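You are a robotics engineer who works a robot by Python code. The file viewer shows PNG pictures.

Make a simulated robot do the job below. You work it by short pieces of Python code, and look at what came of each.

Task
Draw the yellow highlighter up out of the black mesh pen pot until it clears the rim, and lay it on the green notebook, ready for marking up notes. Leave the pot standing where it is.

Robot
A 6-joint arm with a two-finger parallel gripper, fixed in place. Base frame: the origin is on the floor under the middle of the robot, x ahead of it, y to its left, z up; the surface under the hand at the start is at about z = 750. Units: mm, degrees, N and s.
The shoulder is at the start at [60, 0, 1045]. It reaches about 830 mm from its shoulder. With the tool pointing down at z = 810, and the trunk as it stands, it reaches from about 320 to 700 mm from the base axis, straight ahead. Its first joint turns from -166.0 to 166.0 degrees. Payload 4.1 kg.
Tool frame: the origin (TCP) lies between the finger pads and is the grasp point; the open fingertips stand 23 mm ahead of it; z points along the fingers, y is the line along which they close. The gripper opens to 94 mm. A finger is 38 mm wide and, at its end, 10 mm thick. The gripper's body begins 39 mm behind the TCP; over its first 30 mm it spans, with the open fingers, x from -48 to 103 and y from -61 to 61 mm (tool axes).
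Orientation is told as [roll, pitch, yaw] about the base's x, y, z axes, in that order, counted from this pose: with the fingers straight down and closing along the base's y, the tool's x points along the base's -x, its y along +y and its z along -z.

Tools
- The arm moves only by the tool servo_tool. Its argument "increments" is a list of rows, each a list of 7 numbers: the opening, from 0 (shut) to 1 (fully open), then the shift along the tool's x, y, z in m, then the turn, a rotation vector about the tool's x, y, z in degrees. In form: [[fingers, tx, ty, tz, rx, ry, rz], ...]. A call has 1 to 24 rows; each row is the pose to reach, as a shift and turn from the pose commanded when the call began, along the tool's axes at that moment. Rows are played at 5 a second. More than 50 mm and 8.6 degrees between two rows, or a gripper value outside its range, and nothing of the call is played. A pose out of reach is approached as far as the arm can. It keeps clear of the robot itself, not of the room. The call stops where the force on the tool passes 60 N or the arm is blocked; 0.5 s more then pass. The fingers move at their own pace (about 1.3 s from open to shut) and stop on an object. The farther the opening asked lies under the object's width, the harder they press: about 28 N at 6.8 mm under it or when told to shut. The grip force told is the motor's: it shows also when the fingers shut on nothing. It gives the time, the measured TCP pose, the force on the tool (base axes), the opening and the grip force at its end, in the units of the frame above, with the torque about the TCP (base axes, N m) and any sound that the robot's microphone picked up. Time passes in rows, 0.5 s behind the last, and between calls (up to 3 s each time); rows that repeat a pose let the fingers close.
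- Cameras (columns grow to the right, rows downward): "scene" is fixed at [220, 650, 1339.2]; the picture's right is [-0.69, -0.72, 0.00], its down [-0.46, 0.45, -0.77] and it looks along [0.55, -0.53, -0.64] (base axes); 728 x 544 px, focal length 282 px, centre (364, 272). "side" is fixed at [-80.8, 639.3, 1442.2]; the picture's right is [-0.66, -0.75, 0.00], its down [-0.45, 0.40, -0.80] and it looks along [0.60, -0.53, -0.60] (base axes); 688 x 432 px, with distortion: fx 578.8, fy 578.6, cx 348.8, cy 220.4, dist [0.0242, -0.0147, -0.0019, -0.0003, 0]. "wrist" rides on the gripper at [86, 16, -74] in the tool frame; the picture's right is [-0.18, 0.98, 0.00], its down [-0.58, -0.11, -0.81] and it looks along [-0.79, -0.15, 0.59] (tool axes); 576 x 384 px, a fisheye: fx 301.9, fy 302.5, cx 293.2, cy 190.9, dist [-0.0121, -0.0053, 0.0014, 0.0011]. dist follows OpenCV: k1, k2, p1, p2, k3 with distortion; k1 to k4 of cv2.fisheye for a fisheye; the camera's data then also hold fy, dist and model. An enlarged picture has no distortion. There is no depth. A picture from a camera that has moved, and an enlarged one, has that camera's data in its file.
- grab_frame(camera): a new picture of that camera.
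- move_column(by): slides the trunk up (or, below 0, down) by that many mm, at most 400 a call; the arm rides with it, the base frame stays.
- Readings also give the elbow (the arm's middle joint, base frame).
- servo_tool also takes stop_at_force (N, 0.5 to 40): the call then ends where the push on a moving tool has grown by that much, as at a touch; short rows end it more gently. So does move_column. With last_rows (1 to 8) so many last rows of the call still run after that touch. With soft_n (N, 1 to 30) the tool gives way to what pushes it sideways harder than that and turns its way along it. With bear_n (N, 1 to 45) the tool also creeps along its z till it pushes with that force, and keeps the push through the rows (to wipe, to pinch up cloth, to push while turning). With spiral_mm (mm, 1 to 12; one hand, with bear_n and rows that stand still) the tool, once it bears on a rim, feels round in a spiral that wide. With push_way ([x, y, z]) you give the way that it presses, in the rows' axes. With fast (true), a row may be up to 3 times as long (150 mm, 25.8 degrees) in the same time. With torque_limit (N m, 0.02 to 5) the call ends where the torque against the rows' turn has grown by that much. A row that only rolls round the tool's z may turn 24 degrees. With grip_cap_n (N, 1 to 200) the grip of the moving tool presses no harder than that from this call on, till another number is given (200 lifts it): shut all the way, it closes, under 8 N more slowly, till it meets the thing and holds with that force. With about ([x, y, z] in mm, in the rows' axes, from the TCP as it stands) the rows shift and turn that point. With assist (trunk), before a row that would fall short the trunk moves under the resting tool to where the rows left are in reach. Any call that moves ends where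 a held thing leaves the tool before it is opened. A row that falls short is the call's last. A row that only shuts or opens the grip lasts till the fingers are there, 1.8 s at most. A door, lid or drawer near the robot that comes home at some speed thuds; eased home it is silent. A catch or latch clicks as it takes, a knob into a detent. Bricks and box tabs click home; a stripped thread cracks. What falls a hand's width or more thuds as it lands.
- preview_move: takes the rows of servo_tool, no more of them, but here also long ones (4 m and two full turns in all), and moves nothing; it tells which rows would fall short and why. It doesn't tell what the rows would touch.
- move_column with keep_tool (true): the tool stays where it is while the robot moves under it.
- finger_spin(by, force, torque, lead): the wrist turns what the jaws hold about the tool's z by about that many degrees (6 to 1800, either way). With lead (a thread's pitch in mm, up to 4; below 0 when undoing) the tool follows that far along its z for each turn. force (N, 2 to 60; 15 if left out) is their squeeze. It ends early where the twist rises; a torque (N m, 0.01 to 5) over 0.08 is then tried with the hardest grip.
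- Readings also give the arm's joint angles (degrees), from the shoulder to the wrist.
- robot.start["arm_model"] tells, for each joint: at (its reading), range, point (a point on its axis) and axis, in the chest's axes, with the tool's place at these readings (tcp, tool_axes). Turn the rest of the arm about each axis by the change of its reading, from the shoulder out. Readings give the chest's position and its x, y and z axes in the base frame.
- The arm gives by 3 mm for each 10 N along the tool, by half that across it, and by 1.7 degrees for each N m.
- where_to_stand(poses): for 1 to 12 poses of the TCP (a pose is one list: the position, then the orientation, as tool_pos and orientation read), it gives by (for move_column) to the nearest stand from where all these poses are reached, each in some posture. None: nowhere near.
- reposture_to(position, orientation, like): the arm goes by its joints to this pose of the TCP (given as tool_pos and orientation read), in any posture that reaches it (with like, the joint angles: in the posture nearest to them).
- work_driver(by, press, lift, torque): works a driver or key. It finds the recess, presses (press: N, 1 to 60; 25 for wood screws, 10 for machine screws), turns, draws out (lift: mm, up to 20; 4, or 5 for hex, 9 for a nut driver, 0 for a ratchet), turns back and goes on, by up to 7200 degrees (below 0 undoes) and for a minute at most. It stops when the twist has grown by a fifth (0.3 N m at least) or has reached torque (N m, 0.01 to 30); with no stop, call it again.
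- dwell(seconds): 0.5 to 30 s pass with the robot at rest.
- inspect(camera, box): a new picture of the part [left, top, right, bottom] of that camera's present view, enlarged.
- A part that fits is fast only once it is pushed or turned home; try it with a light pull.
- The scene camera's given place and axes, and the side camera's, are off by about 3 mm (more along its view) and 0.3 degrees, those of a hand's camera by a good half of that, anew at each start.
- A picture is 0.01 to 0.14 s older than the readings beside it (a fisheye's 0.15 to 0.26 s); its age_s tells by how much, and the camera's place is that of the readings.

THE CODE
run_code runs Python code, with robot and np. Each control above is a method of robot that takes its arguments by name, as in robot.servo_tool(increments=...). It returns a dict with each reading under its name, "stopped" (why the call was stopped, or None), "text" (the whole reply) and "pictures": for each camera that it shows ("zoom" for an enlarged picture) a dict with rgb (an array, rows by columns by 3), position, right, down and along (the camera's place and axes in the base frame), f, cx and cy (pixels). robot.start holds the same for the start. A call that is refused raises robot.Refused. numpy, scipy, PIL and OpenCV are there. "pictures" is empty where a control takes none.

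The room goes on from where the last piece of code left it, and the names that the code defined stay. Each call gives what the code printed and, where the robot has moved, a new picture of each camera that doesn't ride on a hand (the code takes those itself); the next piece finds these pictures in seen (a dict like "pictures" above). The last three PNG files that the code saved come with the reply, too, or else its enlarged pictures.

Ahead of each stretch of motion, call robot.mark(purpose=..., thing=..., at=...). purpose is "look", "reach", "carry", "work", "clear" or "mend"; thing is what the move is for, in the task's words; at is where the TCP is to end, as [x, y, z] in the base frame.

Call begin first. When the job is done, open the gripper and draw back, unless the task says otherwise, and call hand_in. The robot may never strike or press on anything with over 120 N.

Request:
begin()

```text
The code runs in /workdir/runs/start0.
time: 0.0
tool_pos: [370.3, 220.1, 1076.3]
orientation: [0.0, 0.0, -0.1]
contact_force: [-0.9, 0.3, -0.1]
torque: [0.03, 0.05, 0.01]
grip_width: 93.8
gripper_force: 0.1
joint angles: [-35.3, 3.6, 0.0, 109.6, 0.0, 66.8, 35.3]
elbow: [104.1, 32.1, 1351.3]
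trunk travel left (down, up): [-475.0, 115.0]
chest position: [-1.0, -0.4, 1044.1]
chest axes: [[1.0, 0.0, 0.0], [0.0, 1.0, -0.0001], [0.0, 0.0001, 1.0]]
at 0 s; pictures: scene, side
```

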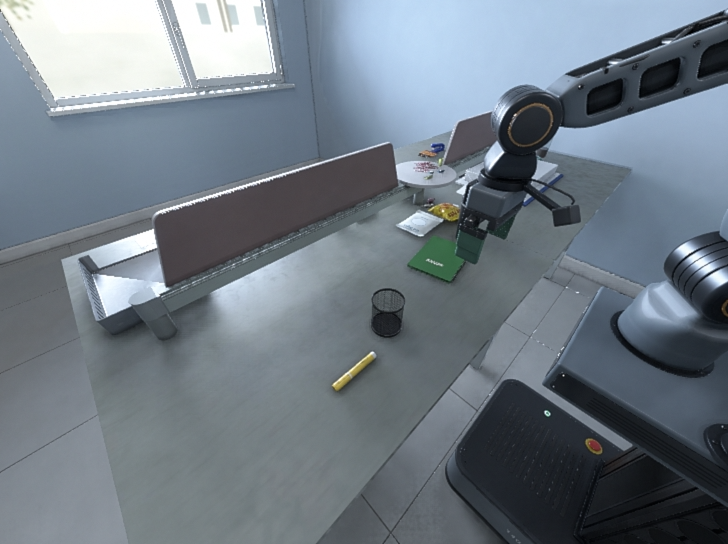

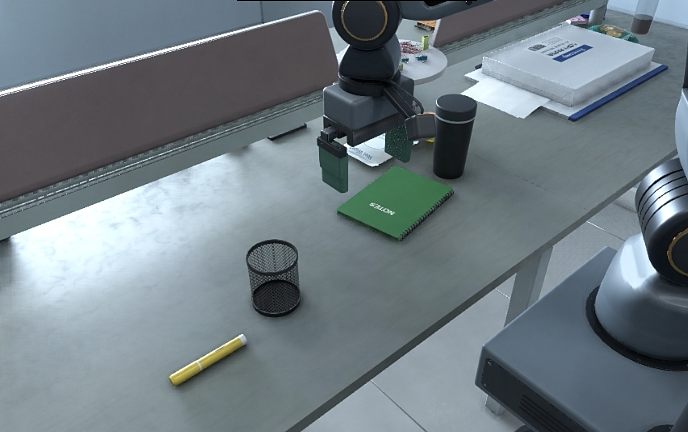

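```python
from PIL import Image
print(robot.start.keys())
print(robot.start['arm_model'])
def sv(p,name): Image.fromarray(p['rgb']).save(name)
r=robot.inspect(camera='side',box=[225,225,325,325]); z1=r['pictures']['zoom']; sv(z1,'a.png')
r=robot.inspect(camera='side',box=[150,310,270,400]); z2=r['pictures']['zoom']; sv(z2,'b.png')
r=robot.grab_frame(camera='wrist'); w0=r['pictures']['wrist']; sv(w0,'c.png')
print({k:v for k,v in w0.items() if k!='rgb'})
print({k:v for k,v in z1.items() if k!='rgb'}, z1['rgb'].shape)
```

```text
dict_keys(['stopped', 'text', 'time', 'tool_pos', 'orientation', 'contact_force', 'torque', 'grip_width', 'gripper_force', 'joint angles', 'elbow', 'trunk travel left (down, up)', 'chest position', 'chest axes', 'pictures', 'arm_model'])
{'at': [-35.35, 3.59, 0.0, 109.65, -0.01, 66.76, 35.34], 'range': [[-164.0, 164.0], [-84.0, 118.0], [0.0, 0.0], [2.0, 147.0], [-164.0, 164.0], [-115.0, 115.0], [-172.0, 172.0]], 'point': [[60.0, -0.1, -160.8], [60.0, -0.1, 0.1], [64.8, 3.3, 93.5], [105.5, 32.1, 309.4], [197.9, 97.7, 300.1], [369.6, 219.4, 209.8], [369.6, 219.4, 139.8]], 'axis': [[0.0, 0.0001, -1.0], [-0.5786, 0.8156, 0.0001], [0.0, 0.0, 0.0], [-0.5786, 0.8156, 0.0001], [0.7495, 0.5317, -0.3945], [-0.5786, 0.8156, -0.0001], [0.0001, 0.0, -1.0]], 'slides': [False, False, False, False, False, False, False], 'tcp': [369.6, 219.4, 32.8], 'tool_axes': [[-1.0, -0.0002, -0.0001], [-0.0002, 1.0, 0.0], [0.0001, 0.0, -1.0]]}
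{'position': array([ 282.7,  235.5, 1150. ]), 'right': array([0.1831, 0.983 , 0.0011]), 'down': array([ 0.5813, -0.1092,  0.8063]), 'along': array([ 0.7927, -0.147 , -0.5916]), 'f': 301.9, 'cx': 293.2, 'cy': 190.9, 'fy': 302.5, 'dist': array([-0.0121, -0.0053,  0.0014,  0.0011]), 'model': 'fisheye', 'age_s': 0.211}
{'position': array([ -80.8,  639.3, 1442.2]), 'right': array([-0.6603, -0.751 ,  0.    ]), 'down': array([-0.4533,  0.3986, -0.7973]), 'along': array([ 0.5987, -0.5265, -0.6036]), 'f': 2506.3, 'cx': 663.1, 'cy': -20.0, 'age_s': 0.099} (433, 688, 3)
at 0 s; pictures: a.png, b.png, c.png
```

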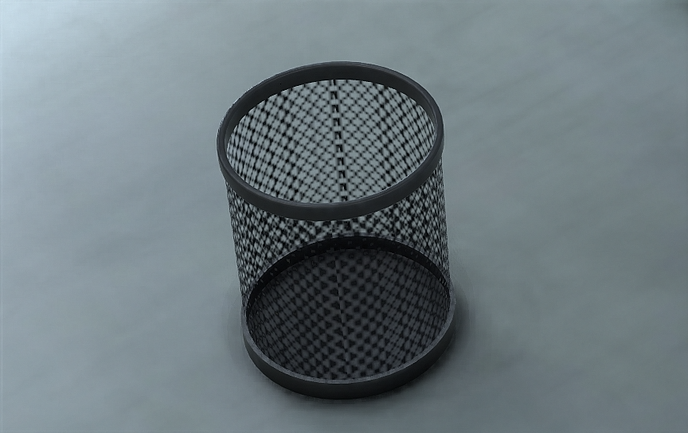

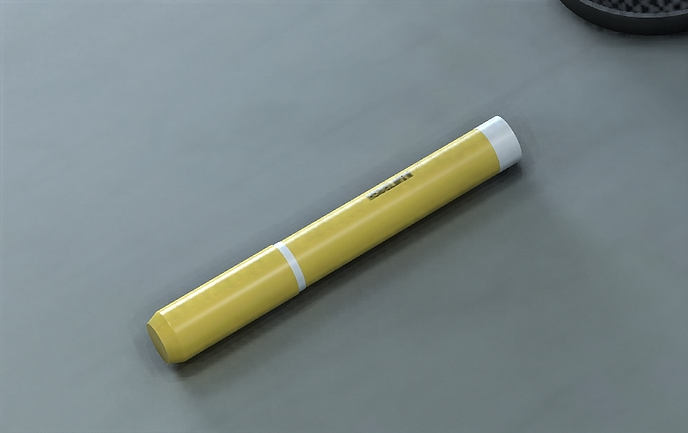

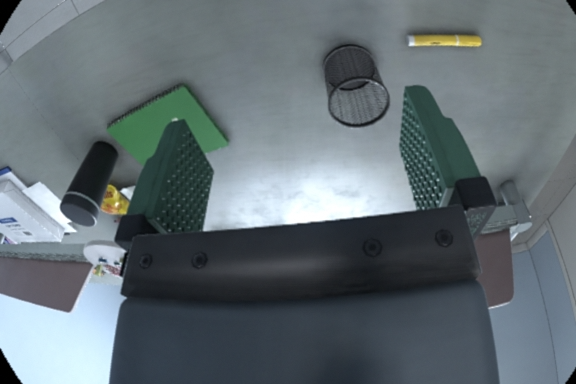

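```python
r=robot.inspect(camera='scene',box=[385,125,565,245]); sv(r['pictures']['zoom'],'a.png')
r=robot.inspect(camera='side',box=[440,0,688,150]); sv(r['pictures']['zoom'],'b.png')
r=robot.inspect(camera='side',box=[320,120,500,250]); z3=r['pictures']['zoom']; sv(z3,'c.png')
```

```text
at 0 s; pictures: a.png, b.png, c.png
```

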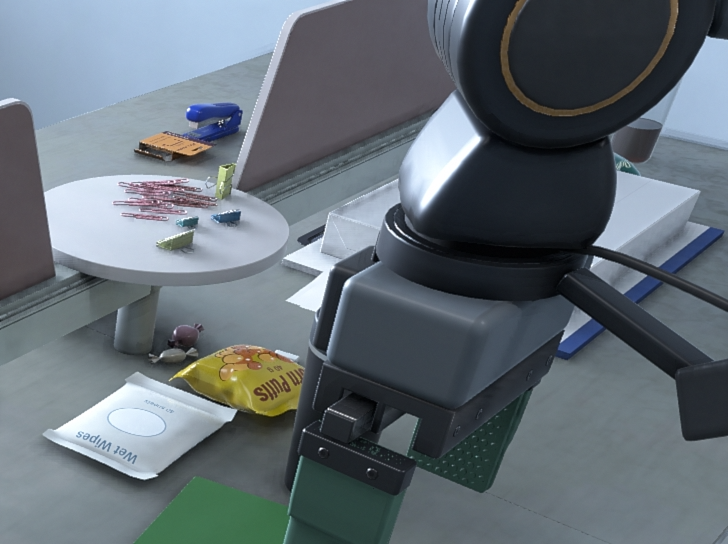

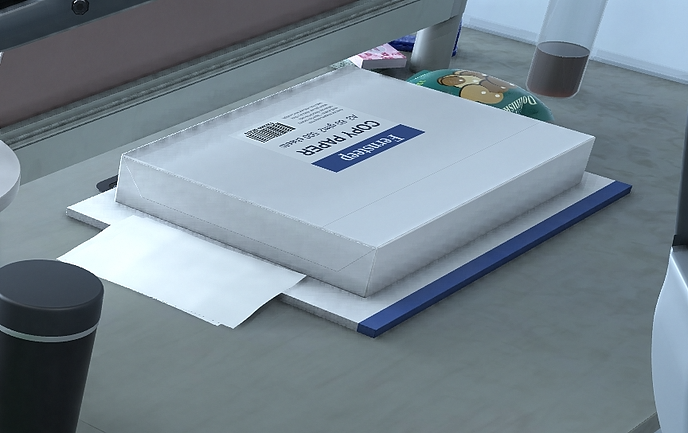

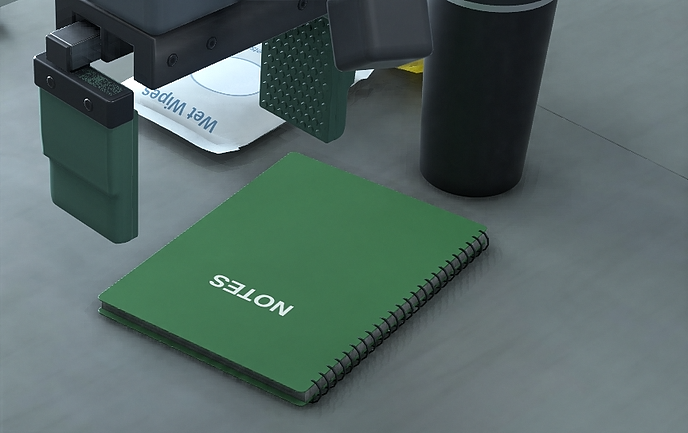

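```python
r=robot.inspect(camera='scene',box=[50,210,250,360]); sv(r['pictures']['zoom'],'a.png')
r=robot.inspect(camera='scene',box=[315,335,395,405]); z4=r['pictures']['zoom']; sv(z4,'b.png')
r=robot.inspect(camera='wrist',box=[390,5,500,80]); z5=r['pictures']['zoom']; sv(z5,'c.png')
for z in (z2,z3,z4,z5): print({k:v for k,v in z.items() if k!='rgb'}, z['rgb'].shape)
```

```text
{'position': array([ -80.8,  639.3, 1442.2]), 'right': array([-0.6603, -0.751 ,  0.    ]), 'down': array([-0.4533,  0.3986, -0.7973]), 'along': array([ 0.5987, -0.5265, -0.6036]), 'f': 2786.7, 'cx': 1010.6, 'cy': -431.4, 'age_s': 0.099} (433, 688, 3)
{'position': array([ -80.8,  639.3, 1442.2]), 'right': array([-0.6603, -0.751 ,  0.    ]), 'down': array([-0.4533,  0.3986, -0.7973]), 'along': array([ 0.5987, -0.5265, -0.6036]), 'f': 1929.8, 'cx': 140.2, 'cy': 334.3, 'age_s': 0.099} (433, 688, 3)
{'position': array([ 220. ,  650. , 1339.2]), 'right': array([-0.6939, -0.7201,  0.    ]), 'down': array([-0.4623,  0.4455, -0.7667]), 'along': array([ 0.5521, -0.532 , -0.642 ]), 'f': 2189.2, 'cx': 433.9, 'cy': -489.6, 'age_s': 0.08} (544, 728, 3)
{'position': array([ 282.7,  235.5, 1150. ]), 'right': array([0.1831, 0.983 , 0.0011]), 'down': array([ 0.5813, -0.1092,  0.8063]), 'along': array([ 0.7927, -0.147 , -0.5916]), 'f': 881.8, 'cx': -308.7, 'cy': 861.0, 'age_s': 0.211} (576, 576, 3)
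at 0 s; pictures: a.png, b.png, c.png
```

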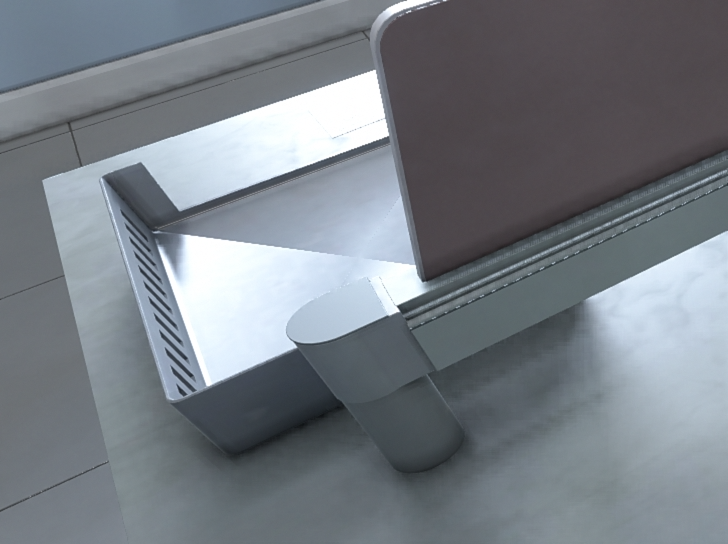

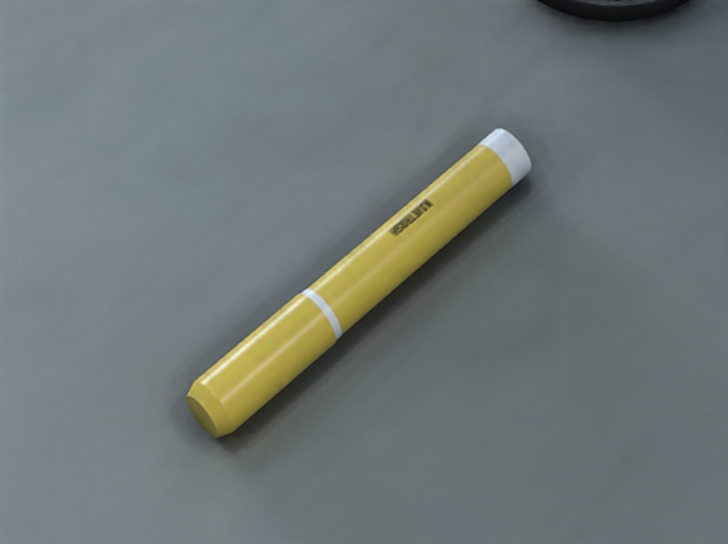

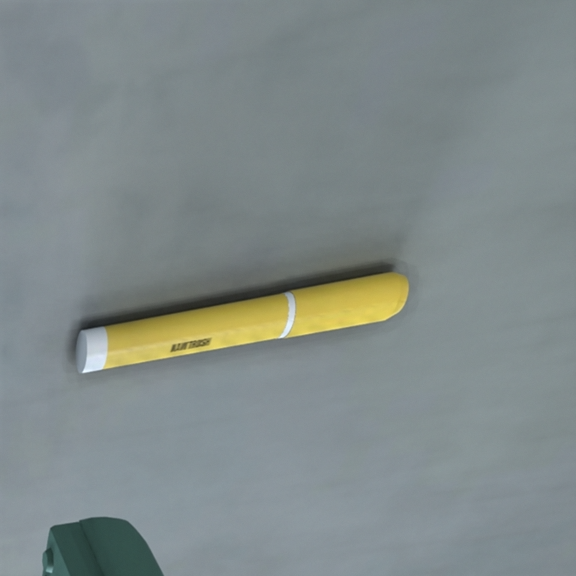

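```python
import cv2
def ray(p,u,v):
    if p.get('model')=='fisheye':
        K=np.array([[p['f'],0,p['cx']],[0,p['fy'],p['cy']],[0,0,1]])
        x,y=cv2.fisheye.undistortPoints(np.array([[[u,v]]],float),K,np.array(p['dist']))[0,0]
    elif 'dist' in p:
        K=np.array([[p['f'],0,p['cx']],[0,p['fy'],p['cy']],[0,0,1]])
        x,y=cv2.undistortPoints(np.array([[[u,v]]],float),K,np.array(p['dist']))[0,0]
    else: x,y=(u-p['cx'])/p['f'],(v-p['cy'])/p['f']
    d=np.array(p['along'])+x*np.array(p['right'])+y*np.array(p['down'])
    return np.array(p['position'],float),d/np.linalg.norm(d)
def onz(p,u,v,z):
    o,d=ray(p,u,v); return o+d*(z-o[2])/d[2]
def tri(*rs):
    A=np.zeros((3,3));b=np.zeros(3)
    for o,d in rs:
        M=np.eye(3)-np.outer(d,d);A+=M;b+=M@o
    X=np.linalg.solve(A,b)
    return X.round(1),[round(float(np.linalg.norm(np.cross(X-o,d))),1) for o,d in rs]
print('cap end',tri(ray(z2,158,341),ray(z4,203,415),ray(z5,400,296)))
print('white end',tri(ray(z2,508,139),ray(z4,515,149),ray(z5,82,351)))
print('ring',tri(ray(z2,283,269),ray(z4,316,317),ray(z5,285,315)))
for z in (755,758,761):
  print(z,[onz(p,*uv,z).round(1) for p,uv in ((z2,(158,341)),(z4,(203,415)),(z5,(400,296)),(z2,(508,139)),(z4,(515,149)),(z5,(82,351)))])
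print('nb',[onz(z3,*uv,762).round(1) for uv in ((97,298),(294,151),(488,229),(303,392))])
print('pot bottom',onz(z1,348,318,752),'top',onz(z1,331,137,850))
print('tumbler',onz(z3,472,168,750))
r=robot.inspect(camera='scene',box=[395,225,485,295]); z6=r['pictures']['zoom']; sv(z6,'a.png')
r=robot.inspect(camera='wrist',box=[90,70,250,180]); z7=r['pictures']['zoom']; sv(z7,'b.png')
r=robot.inspect(camera='scene',box=[350,280,430,345]); z8=r['pictures']['zoom']; sv(z8,'c.png')
```

```text
cap end (array([481.4, 485.6, 759.4]), [2.6, 1.1, 1.6])
white end (array([479.9, 363.8, 759.6]), [3.4, 2.1, 1.7])
ring (array([481.6, 443.6, 758.1]), [2.6, 1.7, 1.3])
755 [array([481.8, 484.1, 755. ]), array([484.6, 484.3, 755. ]), array([485.1, 489.8, 755. ]), array([479.3, 362. , 755. ]), array([484.2, 360.7, 755. ]), array([483.5, 366.9, 755. ])]
758 [array([479.3, 484.8, 758. ]), array([483.2, 485.1, 758. ]), array([483.6, 487.9, 758. ]), array([476.9, 363.2, 758. ]), array([482.9, 362.2, 758. ]), array([482. , 365.9, 758. ])]
761 [array([476.9, 485.4, 761. ]), array([481.9, 486. , 761. ]), array([482., 486., 761.]), array([474.4, 364.4, 761. ]), array([481.5, 363.6, 761. ]), array([480.5, 364.9, 761. ])]
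nb [array([638. ,  41.6, 762. ]), array([ 678.3, -165. ,  762. ]), array([ 531.8, -190.9,  762. ]), array([493.2,  12.8, 762. ])]
pot bottom [521.52297426 272.10518595 752.        ] top [515.25425239 275.01648423 850.        ]
tumbler [ 597.60692795 -253.58694577  750.        ]
at 0 s; pictures: a.png, b.png, c.png
```

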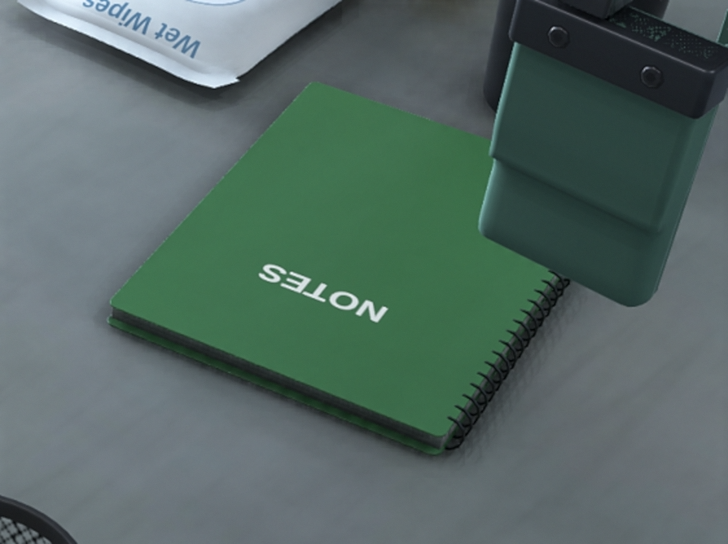

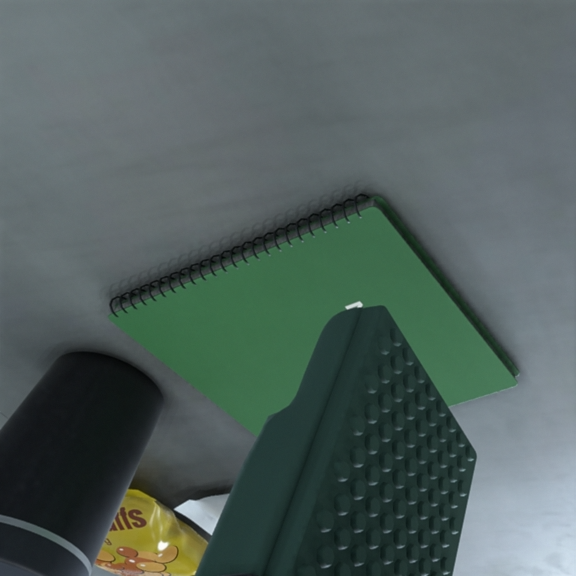

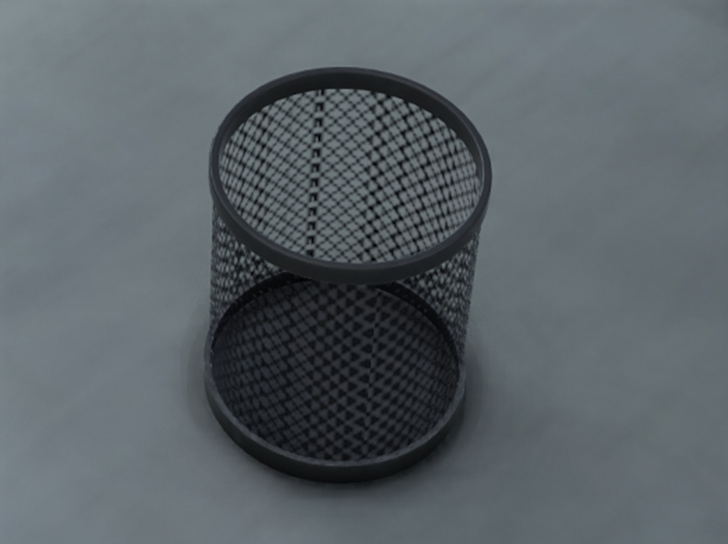

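```python
from scipy.spatial.transform import Rotation as Rot
print('nb corners',tri(ray(z3,97,298),ray(z6,110,303),ray(z7,518,385)),tri(ray(z3,303,392),ray(z6,440,438),ray(z7,375,206)),tri(ray(z3,488,229),ray(z7,109,317)),tri(ray(z3,294,151),ray(z6,312,81)))
print('pot top',tri(ray(z1,331,137),ray(z8,351,168)))
R0=np.diag([-1.,1,-1])
def RR(o): return Rot.from_euler('xyz',o,degrees=True).as_matrix()@R0
cur={'p':np.array(robot.start['tool_pos'],float),'o':np.array(robot.start['orientation'],float)}
def rows(poses):
    Rc=RR(cur['o']);out=[]
    for g,p,o in poses:
        t=Rc.T@(np.array(p)-cur['p'])/1000
        rv=Rot.from_matrix(Rc.T@RR(o)).as_rotvec(degrees=True)
        out.append([float(g),*map(float,t),*map(float,rv)])
    return out
def ease(n,a=0.25):
    t=(np.arange(n)+0.5)/n
    v=np.minimum(1,np.minimum(t,1-t)/a); s=np.cumsum(v); return s/s[-1]
def show(r): print(r['text'])
tgt=np.array([481,425,850.])
P=[]
p0=cur['p'];o0=cur['o']
c=np.array([470,405,1010.])
for s in ease(15,0.2):
    p=(1-s)**2*p0+2*s*(1-s)*c+s*s*tgt
    P.append((1-0.52*s,p,o0*(1-s)+np.array([0,0,-90])*s))
print(np.array([np.r_[g,p,o] for g,p,o in P]).round(1))
print(robot.preview_move(increments=rows(P))['text'])
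print(robot.where_to_stand(poses=[[481,425,850,0,0,-90],[481,425,774,0,0,-90],[540,200,920,0,0,-85],[585,-75,785,0,0,-79],[585,-75,900,0,0,-79]])['text'])
```

```text
nb corners (array([637.1,  48.9, 768.1]), [5.3, 4.2, 3.2]) (array([496.7,  17.7, 764. ]), [6.0, 3.4, 4.6]) (array([ 557.3, -216.9,  733.9]), [6.2, 6.2]) (array([ 705.6, -194.1,  739.9]), [2.1, 2.1])
pot top (array([533.7, 263.2, 832.6]), [1.0, 1.0])
[[ 1.0000e+00  3.7310e+02  2.2520e+02  1.0744e+03  0.0000e+00  0.0000e+00
  -1.3000e+00]
 [ 1.0000e+00  3.8110e+02  2.4010e+02  1.0686e+03  0.0000e+00  0.0000e+00
  -5.1000e+00]
 [ 9.0000e-01  3.9380e+02  2.6370e+02  1.0583e+03  0.0000e+00  0.0000e+00
  -1.1300e+01]
 [ 9.0000e-01  4.0800e+02  2.9000e+02  1.0446e+03  0.0000e+00  0.0000e+00
  -1.8800e+01]
 [ 8.0000e-01  4.2090e+02  3.1390e+02  1.0297e+03  0.0000e+00  0.0000e+00
  -2.6300e+01]
 [ 8.0000e-01  4.3260e+02  3.3560e+02  1.0134e+03  0.0000e+00  0.0000e+00
  -3.3800e+01]
 [ 8.0000e-01  4.4310e+02  3.5500e+02  9.9580e+02  0.0000e+00  0.0000e+00
  -4.1300e+01]
 [ 7.0000e-01  4.5230e+02  3.7200e+02  9.7700e+02  0.0000e+00  0.0000e+00
  -4.8800e+01]
 [ 7.0000e-01  4.6030e+02  3.8680e+02  9.5680e+02  0.0000e+00  0.0000e+00
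  -5.6300e+01]
 [ 6.0000e-01  4.6700e+02  3.9930e+02  9.3540e+02  0.0000e+00  0.0000e+00
  -6.3800e+01]
 [ 6.0000e-01  4.7260e+02  4.0950e+02  9.1260e+02  0.0000e+00  0.0000e+00
  -7.1300e+01]
 [ 5.0000e-01  4.7690e+02  4.1740e+02  8.8850e+02  0.0000e+00  0.0000e+00
  -7.8800e+01]
 [ 5.0000e-01  4.7950e+02  4.2230e+02  8.6750e+02  0.0000e+00  0.0000e+00
  -8.5000e+01]
 [ 5.0000e-01  4.8070e+02  4.2440e+02  8.5440e+02  0.0000e+00  0.0000e+00
  -8.8800e+01]
 [ 5.0000e-01  4.8100e+02  4.2500e+02  8.5000e+02  0.0000e+00  0.0000e+00
  -9.0000e+01]]
every row is in reach
by: 0.0
at 0 s; pictures: scene, side
```

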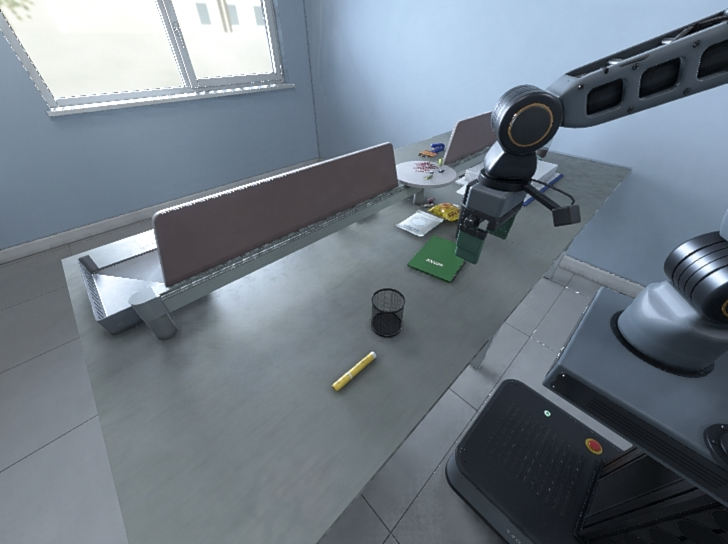

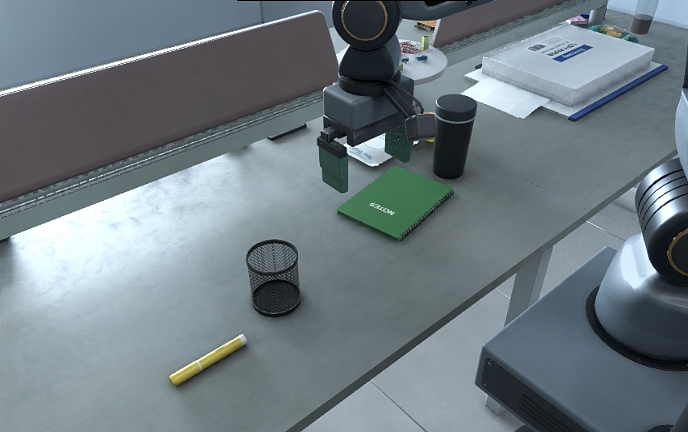

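```python
def go(P,**k):
    r=robot.servo_tool(increments=rows(P),**k)
    if r['stopped'] is None:
        cur['p']=np.array(P[-1][1],float);cur['o']=np.array(P[-1][2],float)
    else:
        cur['p']=np.array(r['tool_pos'],float);cur['o']=np.array(r['orientation'],float)
    show(r);return r
robot.mark(purpose='reach',thing='yellow highlighter',at=[481,425,850])
r=go(P)
w1=robot.grab_frame(camera='wrist')['pictures']['wrist']; sv(w1,'a.png')
```

```text
time: 3.4
tool_pos: [479.4, 424.3, 851.3]
orientation: [0.1, -0.2, -89.9]
contact_force: [0.2, 0.9, -0.1]
torque: [-0.01, 0.01, -0.02]
grip_width: 44.9
gripper_force: 0.1
joint angles: [-45.4, 60.2, 0.0, 60.5, -0.3, 59.4, 135.4]
elbow: [264.1, 205.2, 1168.8]
joints allow a turn about the tool's z of: [30.0, -300.0]
trunk travel left (down, up): [-475.0, 115.0]
chest position: [-0.9, -0.2, 1044.1]
chest axes: [[1.0, 0.0, -0.0001], [0.0, 1.0, -0.0003], [0.0001, 0.0003, 1.0]]
at 3 s; pictures: scene, side, a.png
```

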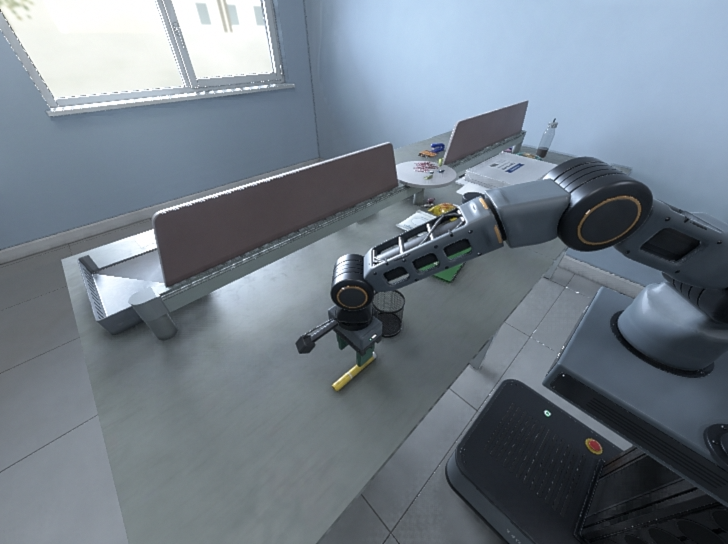

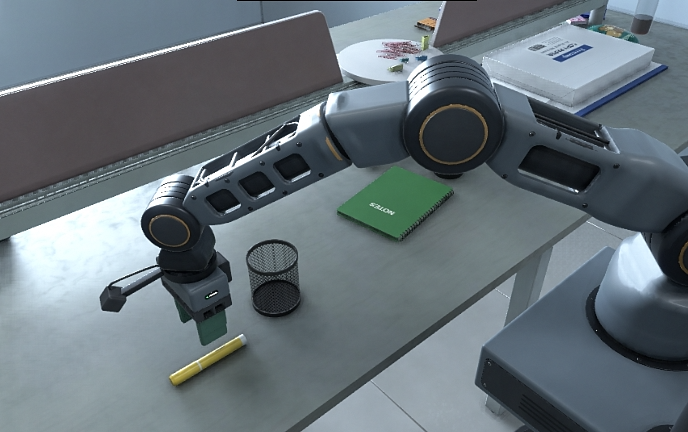

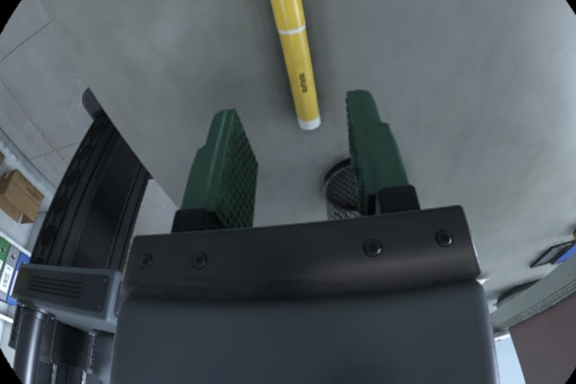

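```python
z9=robot.inspect(camera='wrist',box=[230,0,370,140])['pictures']['zoom']; sv(z9,'a.png')
print({k:v for k,v in z9.items() if k!='rgb'})
hsv=cv2.cvtColor(z9['rgb'],cv2.COLOR_RGB2HSV)
m=(hsv[...,0]>18)&(hsv[...,0]<36)&(hsv[...,1]>70)
for v in range(10,m.shape[0],40):
    u=np.where(m[v])[0]
    if len(u)>10:
        a=onz(z9,u[0]-.5,v,759);b=onz(z9,u[-1]+.5,v,759)
        print(v,u[0],u[-1],((a+b)/2).round(1),round(b[0]-a[0],1))
print(onz(w1,291,31,767),onz(w1,310,128,765))
print(tri(ray(w1,291,31),ray(z2,283,255),ray(z4,314,301)))
```

```text
{'position': array([494.6, 511.1, 922.8]), 'right': array([ 0.9831, -0.1834,  0.0022]), 'down': array([-0.1098, -0.5792,  0.8077]), 'along': array([-0.1469, -0.7943, -0.5896]), 'f': 979.7, 'cx': 260.0, 'cy': 742.1, 'age_s': 0.222}
10 171 290 [481.6 462.2 759. ] 16.5
50 180 295 [481.6 457.3 759. ] 16.4
90 188 300 [481.5 452.1 759. ] 16.5
130 196 304 [481.4 446.7 759. ] 16.4
170 288 307 [487.6 439.6 759. ] 3.1
210 215 312 [481.3 434.6 759. ] 15.7
250 223 317 [481.2 427.9 759. ] 15.7
290 232 322 [481.1 420.8 759. ] 15.5
330 240 327 [481.  413.3 759. ] 15.6
370 248 332 [480.9 405.1 759. ] 15.6
410 256 337 [480.7 396.3 759. ] 15.6
450 265 342 [480.7 386.9 759. ] 15.4
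490 274 344 [480.3 376.7 759. ] 14.6
[481.35294723 444.74221629 767.        ] [480.46443233 369.47046518 765.        ]
(array([482.2, 442.2, 762.4]), [1.3, 2.1, 3.1])
at 3 s; pictures: a.png
```

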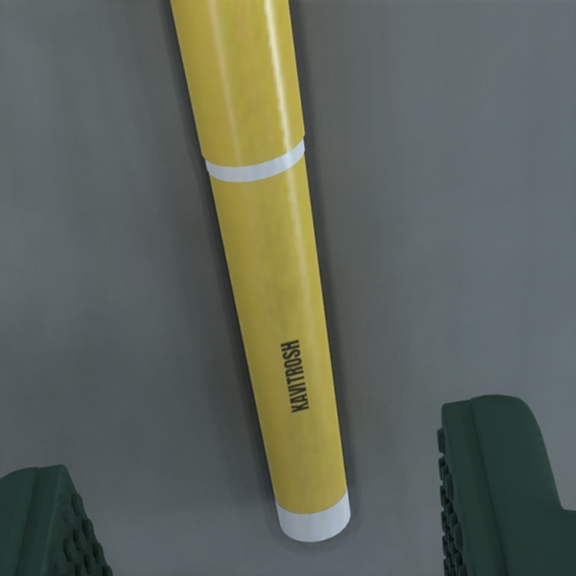

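```python
r=robot.grab_frame(camera='wrist'); print(r['text']); print({k:v for k,v in r.items() if k not in('pictures','text')})
print({k:v for k,v in r['pictures']['wrist'].items() if k!='rgb'})
print({k:v for k,v in w1.items() if k!='rgb'})
```

```text
taken
{'stopped': None, 'taken': ''}
{'position': array([494.6, 511.1, 922.8]), 'right': array([ 0.9831, -0.1834,  0.0022]), 'down': array([-0.1098, -0.5792,  0.8077]), 'along': array([-0.1469, -0.7943, -0.5896]), 'f': 301.9, 'cx': 293.2, 'cy': 190.9, 'fy': 302.5, 'dist': array([-0.0121, -0.0053,  0.0014,  0.0011]), 'model': 'fisheye', 'age_s': 0.222}
{'position': array([494.6, 511.1, 922.8]), 'right': array([ 0.9831, -0.1834,  0.0022]), 'down': array([-0.1098, -0.5792,  0.8077]), 'along': array([-0.1469, -0.7943, -0.5896]), 'f': 301.9, 'cx': 293.2, 'cy': 190.9, 'fy': 302.5, 'dist': array([-0.0121, -0.0053,  0.0014,  0.0011]), 'model': 'fisheye', 'age_s': 0.222}
at 3 s; pictures: none, as the robot has not moved
```

```python
def line(p1,o1,n,g0,g1=None,a=0.35):
    g1=g0 if g1 is None else g1
    return [(g0+(g1-g0)*s,cur['p']*(1-s)+np.array(p1)*s,cur['o']*(1-s)+np.array(o1)*s) for s in ease(n,a)]
robot.mark(purpose='reach',thing='yellow highlighter',at=[482,424.5,776])
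r=go(line([482,424.5,776],[0,0,-90.7],8,0.48,a=0.45))
w2=robot.grab_frame(camera='wrist')['pictures']['wrist']; sv(w2,'a.png'); print(w2['position'])
z=robot.inspect(camera='side',box=[150,310,270,400])['pictures']['zoom']; sv(z,'b.png')
```

```text
time: 5.4
tool_pos: [481.2, 424.2, 777.2]
orientation: [0.2, -0.2, -90.3]
contact_force: [0.3, -0.1, -0.5]
torque: [0.01, -0.02, -0.01]
grip_width: 44.9
gripper_force: 0.0
joint angles: [-45.3, 69.0, 0.0, 57.0, -0.3, 54.1, 135.8]
elbow: [271.9, 215.8, 1122.8]
joints allow a turn about the tool's z of: [30.0, -300.0]
trunk travel left (down, up): [-475.0, 115.0]
chest position: [-1.0, -0.3, 1044.1]
chest axes: [[1.0, 0.0, 0.0], [0.0, 1.0, -0.0002], [0.0, 0.0002, 1.0]]
[497.3 511.2 849.9]
at 5 s; pictures: scene, side, a.png, b.png
```

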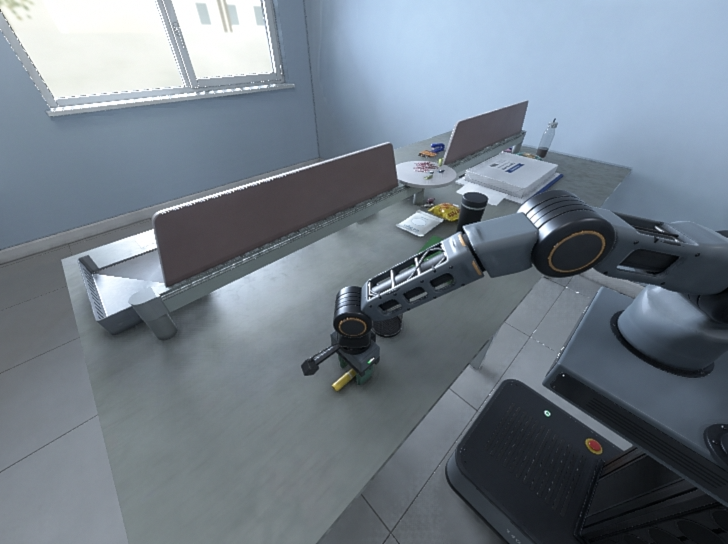

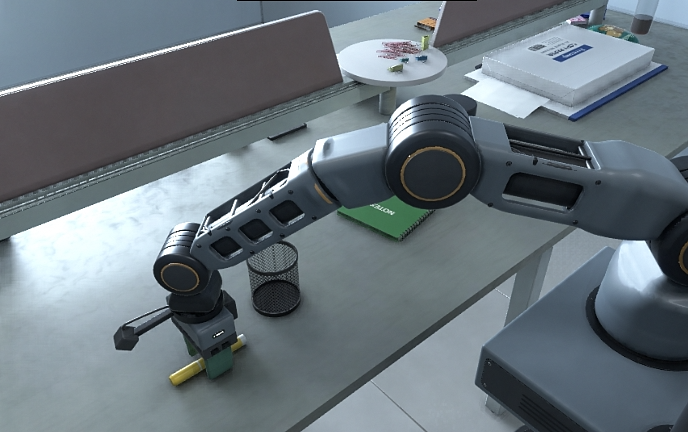

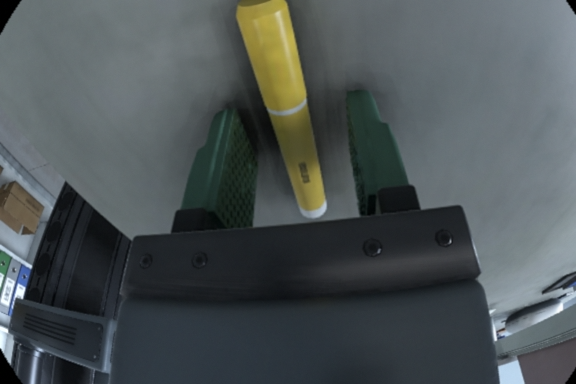

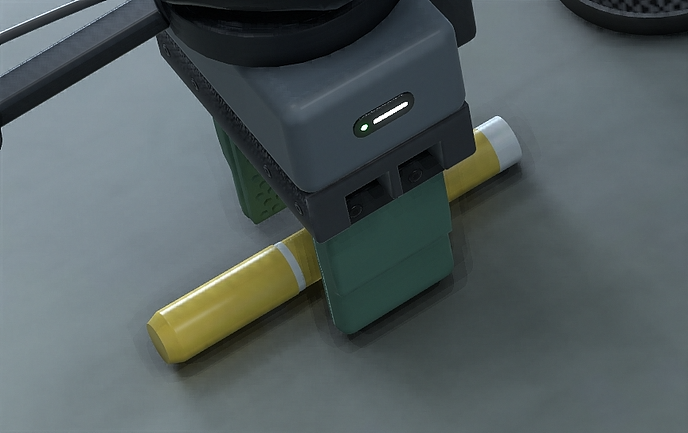

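```python
robot.mark(purpose='reach',thing='yellow highlighter',at=[482,424.5,774.5])
pp=[482,424.5,774.5];oo=[0,0,-90.7]
r=go([(0.3,pp,oo),(0.0,pp,oo)],grip_cap_n=18)
w3=robot.grab_frame(camera='wrist')['pictures']['wrist']; sv(w3,'a.png'); print(w3['position'])
```

```text
time: 6.8
tool_pos: [481.0, 425.5, 774.1]
orientation: [0.1, -0.2, -90.8]
contact_force: [0.3, -0.4, -0.4]
torque: [0.0, -0.01, 0.0]
grip_width: 15.1
gripper_force: 16.1
joint angles: [-45.4, 69.3, 0.0, 56.8, -0.3, 54.0, 136.3]
elbow: [271.9, 218.3, 1120.2]
joints allow a turn about the tool's z of: [30.0, -300.0]
trunk travel left (down, up): [-475.0, 115.0]
chest position: [-1.0, -0.3, 1044.1]
chest axes: [[1.0, 0.0, 0.0], [0.0, 1.0, -0.0002], [0.0, 0.0002, 1.0]]
[498.5 511.2 846.9]
at 7 s; pictures: scene, side, a.png
```

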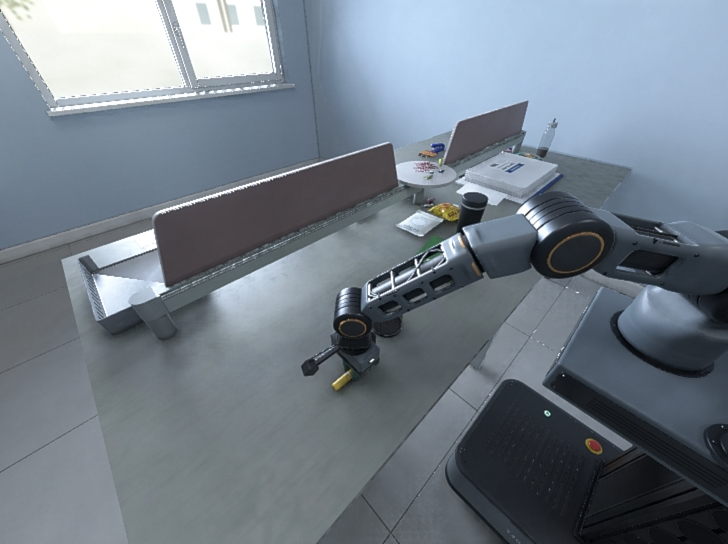

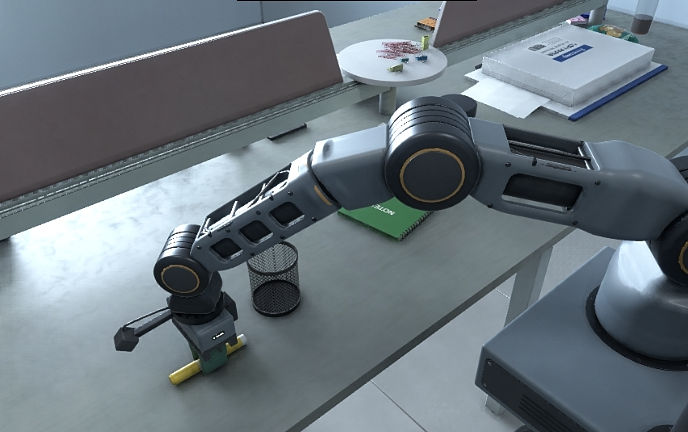

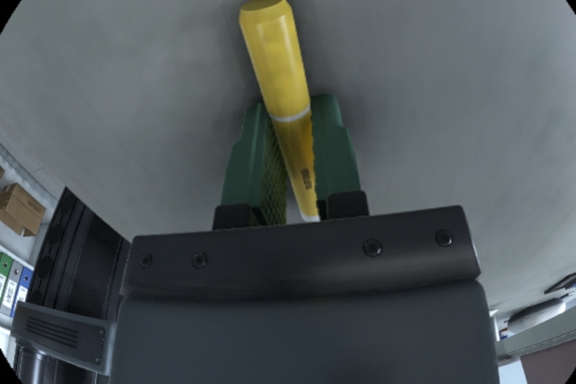

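```python
from scipy.interpolate import CubicSpline
W=np.array([cur['p'],[482,424,830],[486,405,895],[505,320,932],[540,160,925],[574,-10,885],[584,-65,840],[585,-72,808]])
d=np.r_[0,np.cumsum(np.linalg.norm(np.diff(W,axis=0),axis=1))]
cs=CubicSpline(d,W,bc_type=((1,[0,0,1]),(1,[0,0,-1])))
P=[]
for s in ease(22,0.25):
    P.append((0.0,cs(s*d[-1]),[0,0,-90.7+11.7*np.clip((s-0.15)/0.75,0,1)]))
A=np.array([np.r_[p,o[2]] for g,p,o in P]); np.set_printoptions(suppress=True)
print(np.c_[A,np.r_[0,np.linalg.norm(np.diff(A[:,:3],axis=0),axis=1)]].round(1))
print(robot.preview_move(increments=rows(P))['text'])
```

```text
[[482.  424.5 778.1 -90.7   0. ]
 [482.  424.6 789.  -90.7  10.9]
 [481.9 424.7 807.1 -90.7  18.1]
 [482.  423.8 833.  -90.7  25.9]
 [483.1 418.3 866.6 -90.7  34.1]
 [487.1 400.  900.8 -90.   38.9]
 [494.4 367.1 921.2 -89.   39.4]
 [503.5 326.5 931.1 -88.1  42.8]
 [512.7 285.6 934.7 -87.1  42.1]
 [521.4 246.  934.2 -86.2  40.5]
 [529.9 207.4 931.  -85.2  39.7]
 [538.1 169.1 926.2 -84.3  39.4]
 [546.1 130.7 921.1 -83.4  39.6]
 [554.   92.2 915.2 -82.4  39.8]
 [561.7  53.6 907.  -81.5  40.1]
 [569.2  15.4 895.4 -80.5  40.7]
 [576.3 -22.4 878.9 -79.6  41.8]
 [581.4 -49.9 860.  -79.   33.8]
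 [584.  -65.  840.1 -79.   25.1]
 [584.8 -70.6 822.7 -79.   18.3]
 [585.  -71.9 811.7 -79.   11.1]
 [585.  -72.  808.  -79.    3.7]]
every row is in reach
at 7 s; pictures: scene, side
```

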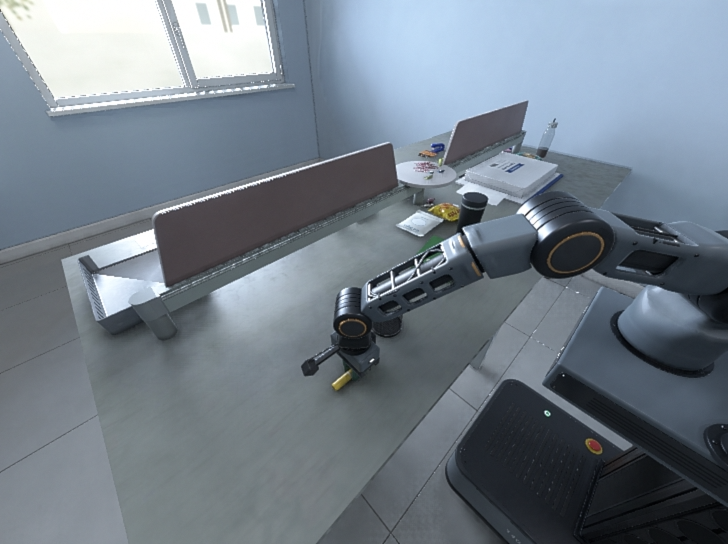

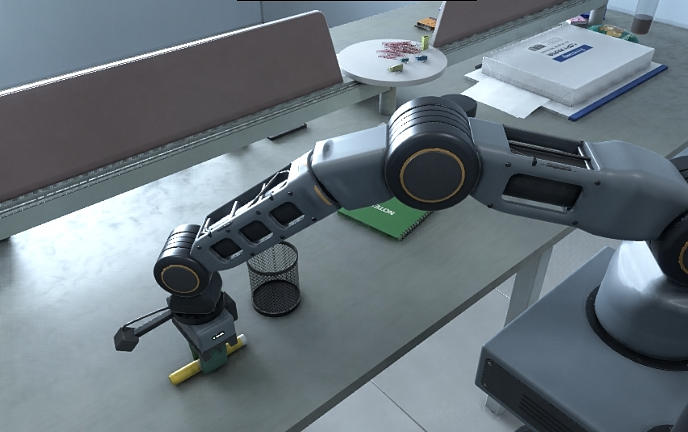

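```python
robot.mark(purpose='carry',thing='yellow highlighter',at=[585,-72,808])
r=go(P)
w4=robot.grab_frame(camera='wrist')['pictures']['wrist']; sv(w4,'a.png'); print(w4['position'])
z=robot.inspect(camera='side',box=[320,120,500,250])['pictures']['zoom']; sv(z,'b.png')
```

```text
time: 9.5
tool_pos: [519.1, 251.6, 937.0]
orientation: [0.0, 0.1, -86.2]
contact_force: [0.0, -1.0, -0.4]
torque: [0.02, 0.02, 0.03]
grip_width: 0.0
gripper_force: 13.7
joint angles: [-28.9, 38.3, 0.0, 84.7, 0.0, 56.9, 115.1]
elbow: [250.8, 107.0, 1266.4]
joints allow a turn about the tool's z of: [50.0, -280.0]
trunk travel left (down, up): [-475.0, 115.0]
chest position: [0.7, -2.0, 1044.5]
chest axes: [[1.0, 0.0002, -0.0002], [-0.0002, 1.0, 0.0012], [0.0002, -0.0012, 1.0]]
stopped in row 12: the held thing left the tool; the commanded pose is now the measured one
[ 530.2  338.1 1008.5]
at 10 s; pictures: scene, side, a.png, b.png
```

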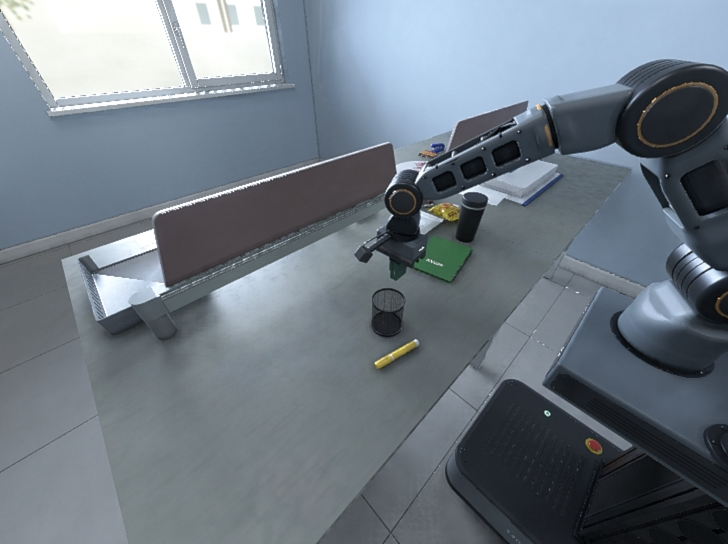

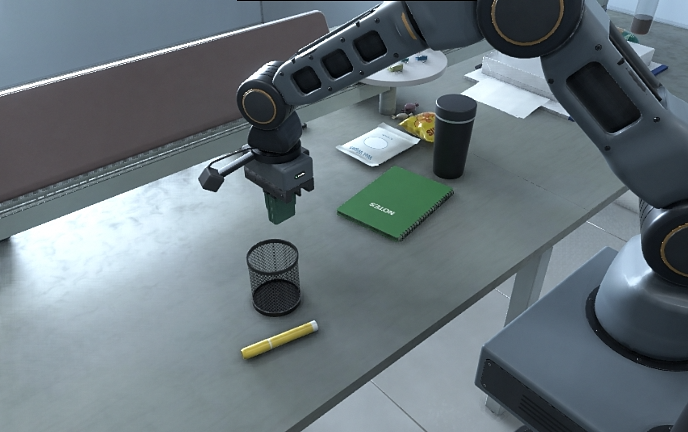

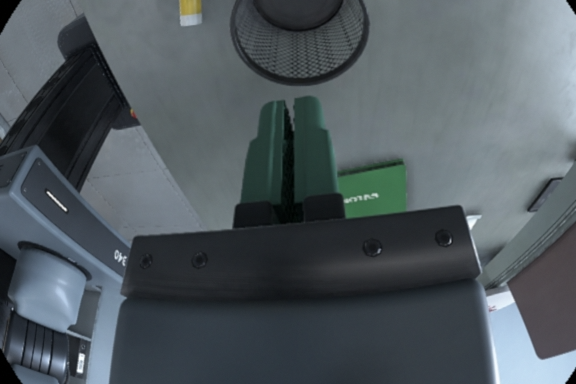

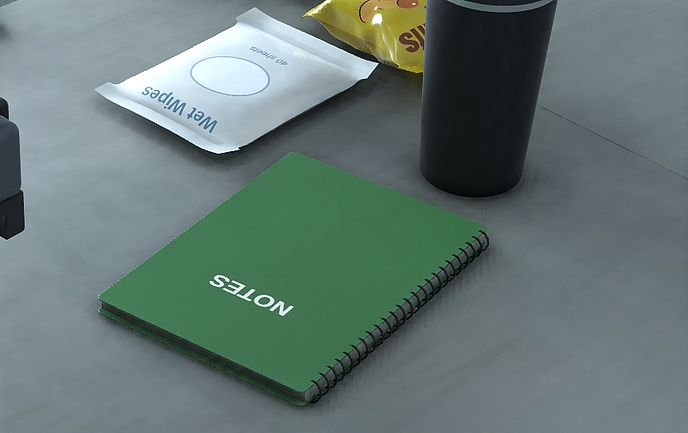

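```python
za=robot.inspect(camera='side',box=[220,295,340,385])['pictures']['zoom']; sv(za,'a.png')
zb=robot.inspect(camera='scene',box=[355,320,435,385])['pictures']['zoom']; sv(zb,'b.png')
zc=robot.inspect(camera='side',box=[225,225,325,325])['pictures']['zoom']; sv(zc,'c.png')
def axis(z,h=758):
    hsv=cv2.cvtColor(z['rgb'],cv2.COLOR_RGB2HSV)
    m=((hsv[...,0]>16)&(hsv[...,0]<38)&(hsv[...,1]>70)).astype(np.uint8)
    m=cv2.morphologyEx(m,cv2.MORPH_OPEN,np.ones((3,3)))
    v,u=np.nonzero(m)
    X=np.array([onz(z,a,b,h)[:2] for a,b in zip(u[::7],v[::7])])
    c=X.mean(0);_,_,Vt=np.linalg.svd(X-c,full_matrices=False);d=Vt[0]*np.sign(Vt[0][1])
    t=(X-c)@d
    return c.round(1),round(np.degrees(np.arctan2(d[1],d[0])),1),(c+d*t.min()).round(1),(c+d*t.max()).round(1)
for z in (z2,za,z4,zb): print(axis(z))
```

```text
(array([476.6, 430.7]), np.float64(89.7), array([476.4, 368.5]), array([476.9, 486.4]))
(array([440.3, 327.3]), np.float64(78.3), array([428.1, 268. ]), array([452.1, 383.9]))
(array([482.8, 430.6]), np.float64(90.4), array([483.2, 368.1]), array([482.4, 487.4]))
(array([446.8, 328.1]), np.float64(78.6), array([434.3, 266. ]), array([458.2, 385.2]))
at 10 s; pictures: a.png, b.png, c.png
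```

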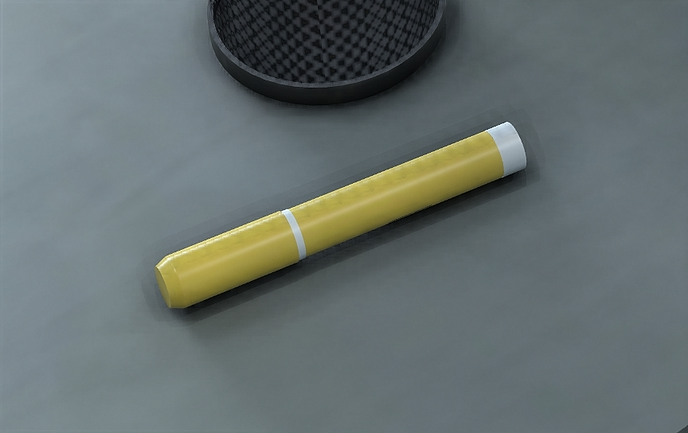

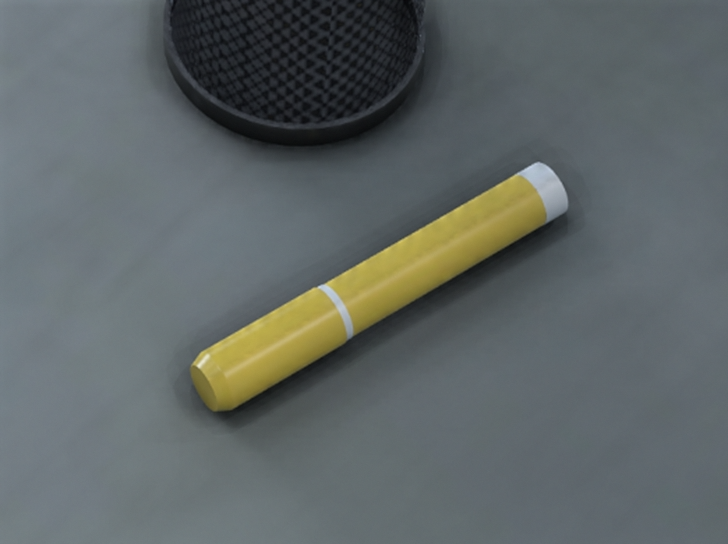

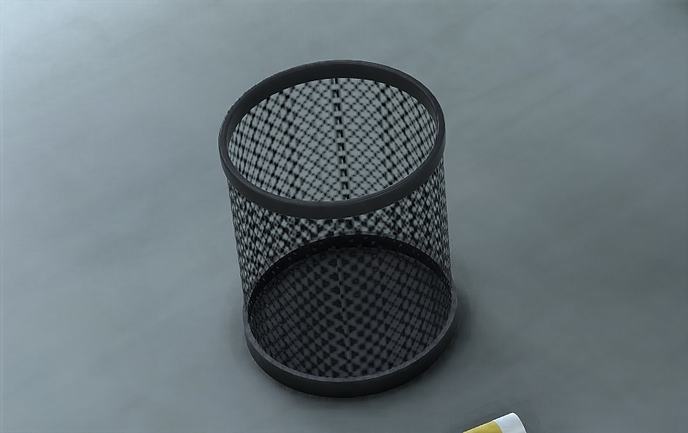

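```python
def proj(p,X):
    d=np.array(X,float)-p['position']; x=d@p['right'];y=d@p['down'];z=d@p['along']
    if p.get('model')=='fisheye':
        r_=np.hypot(x,y);th=np.arctan2(r_,z);k=p['dist'];t=th*(1+k[0]*th**2+k[1]*th**4+k[2]*th**6+k[3]*th**8)
        return np.array([p['cx']+p['f']*t*x/r_,p['cy']+p['fy']*t*y/r_])
    return np.array([p['cx']+p['f']*x/z,p['cy']+p['f']*y/z])
cam=dict(w4); cam['position']=np.array([86,16,-74.]);cam['right']=np.array([-0.183,0.983,0]);cam['down']=np.array([-0.581,-0.109,-0.806]);cam['along']=np.array([-0.793,-0.147,0.592])
for uv in ((133,237),(463,207)): print('bar corner',onz(cam,*uv,-39).round(1))
def onx(p,u,v,x):
    o,d=ray(p,u,v); return o+d*(x-o[0])/d[0]
for x in (24,28,32):
  print(x,[onx(cam,*uv,x).round(1) for uv in ((122,294),(480,278),(110,380),(497,380))])
print('tips',[onx(cam,*uv,19).round(1) for uv in ((283,100),(296,97),(264,104),(319,98))])
zg=robot.inspect(camera='side',box=[190,120,350,235])['pictures']['zoom']; sv(zg,'a.png')
zh=robot.inspect(camera='scene',box=[345,195,455,290])['pictures']['zoom']; sv(zh,'b.png')
zi=robot.inspect(camera='wrist',box=[160,0,390,130])['pictures']['zoom']; sv(zi,'c.png')
```

```text
bar corner [ 25.6 -41.8 -39. ]
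bar corner [ 25.2  46.3 -39. ]
24 [array([ 24. , -42.4, -55.8]), array([ 24. ,  46. , -56.8]), array([ 24. , -42.1, -79.9]), array([ 24. ,  45.8, -80. ])]
28 [array([ 28. , -38.7, -57. ]), array([ 28. ,  44. , -57.9]), array([ 28. , -38.4, -79.6]), array([ 28. ,  43.9, -79.6])]
32 [array([ 32. , -34.9, -58.1]), array([ 32. ,  42.1, -59. ]), array([ 32. , -34.6, -79.2]), array([ 32. ,  42. , -79.2])]
tips [array([19. , -0.3, 19.1]), array([19. ,  4.7, 19.7]), array([19. , -7.7, 18.5]), array([19. , 13.3, 17.1])]
at 10 s; pictures: a.png, b.png, c.png
```

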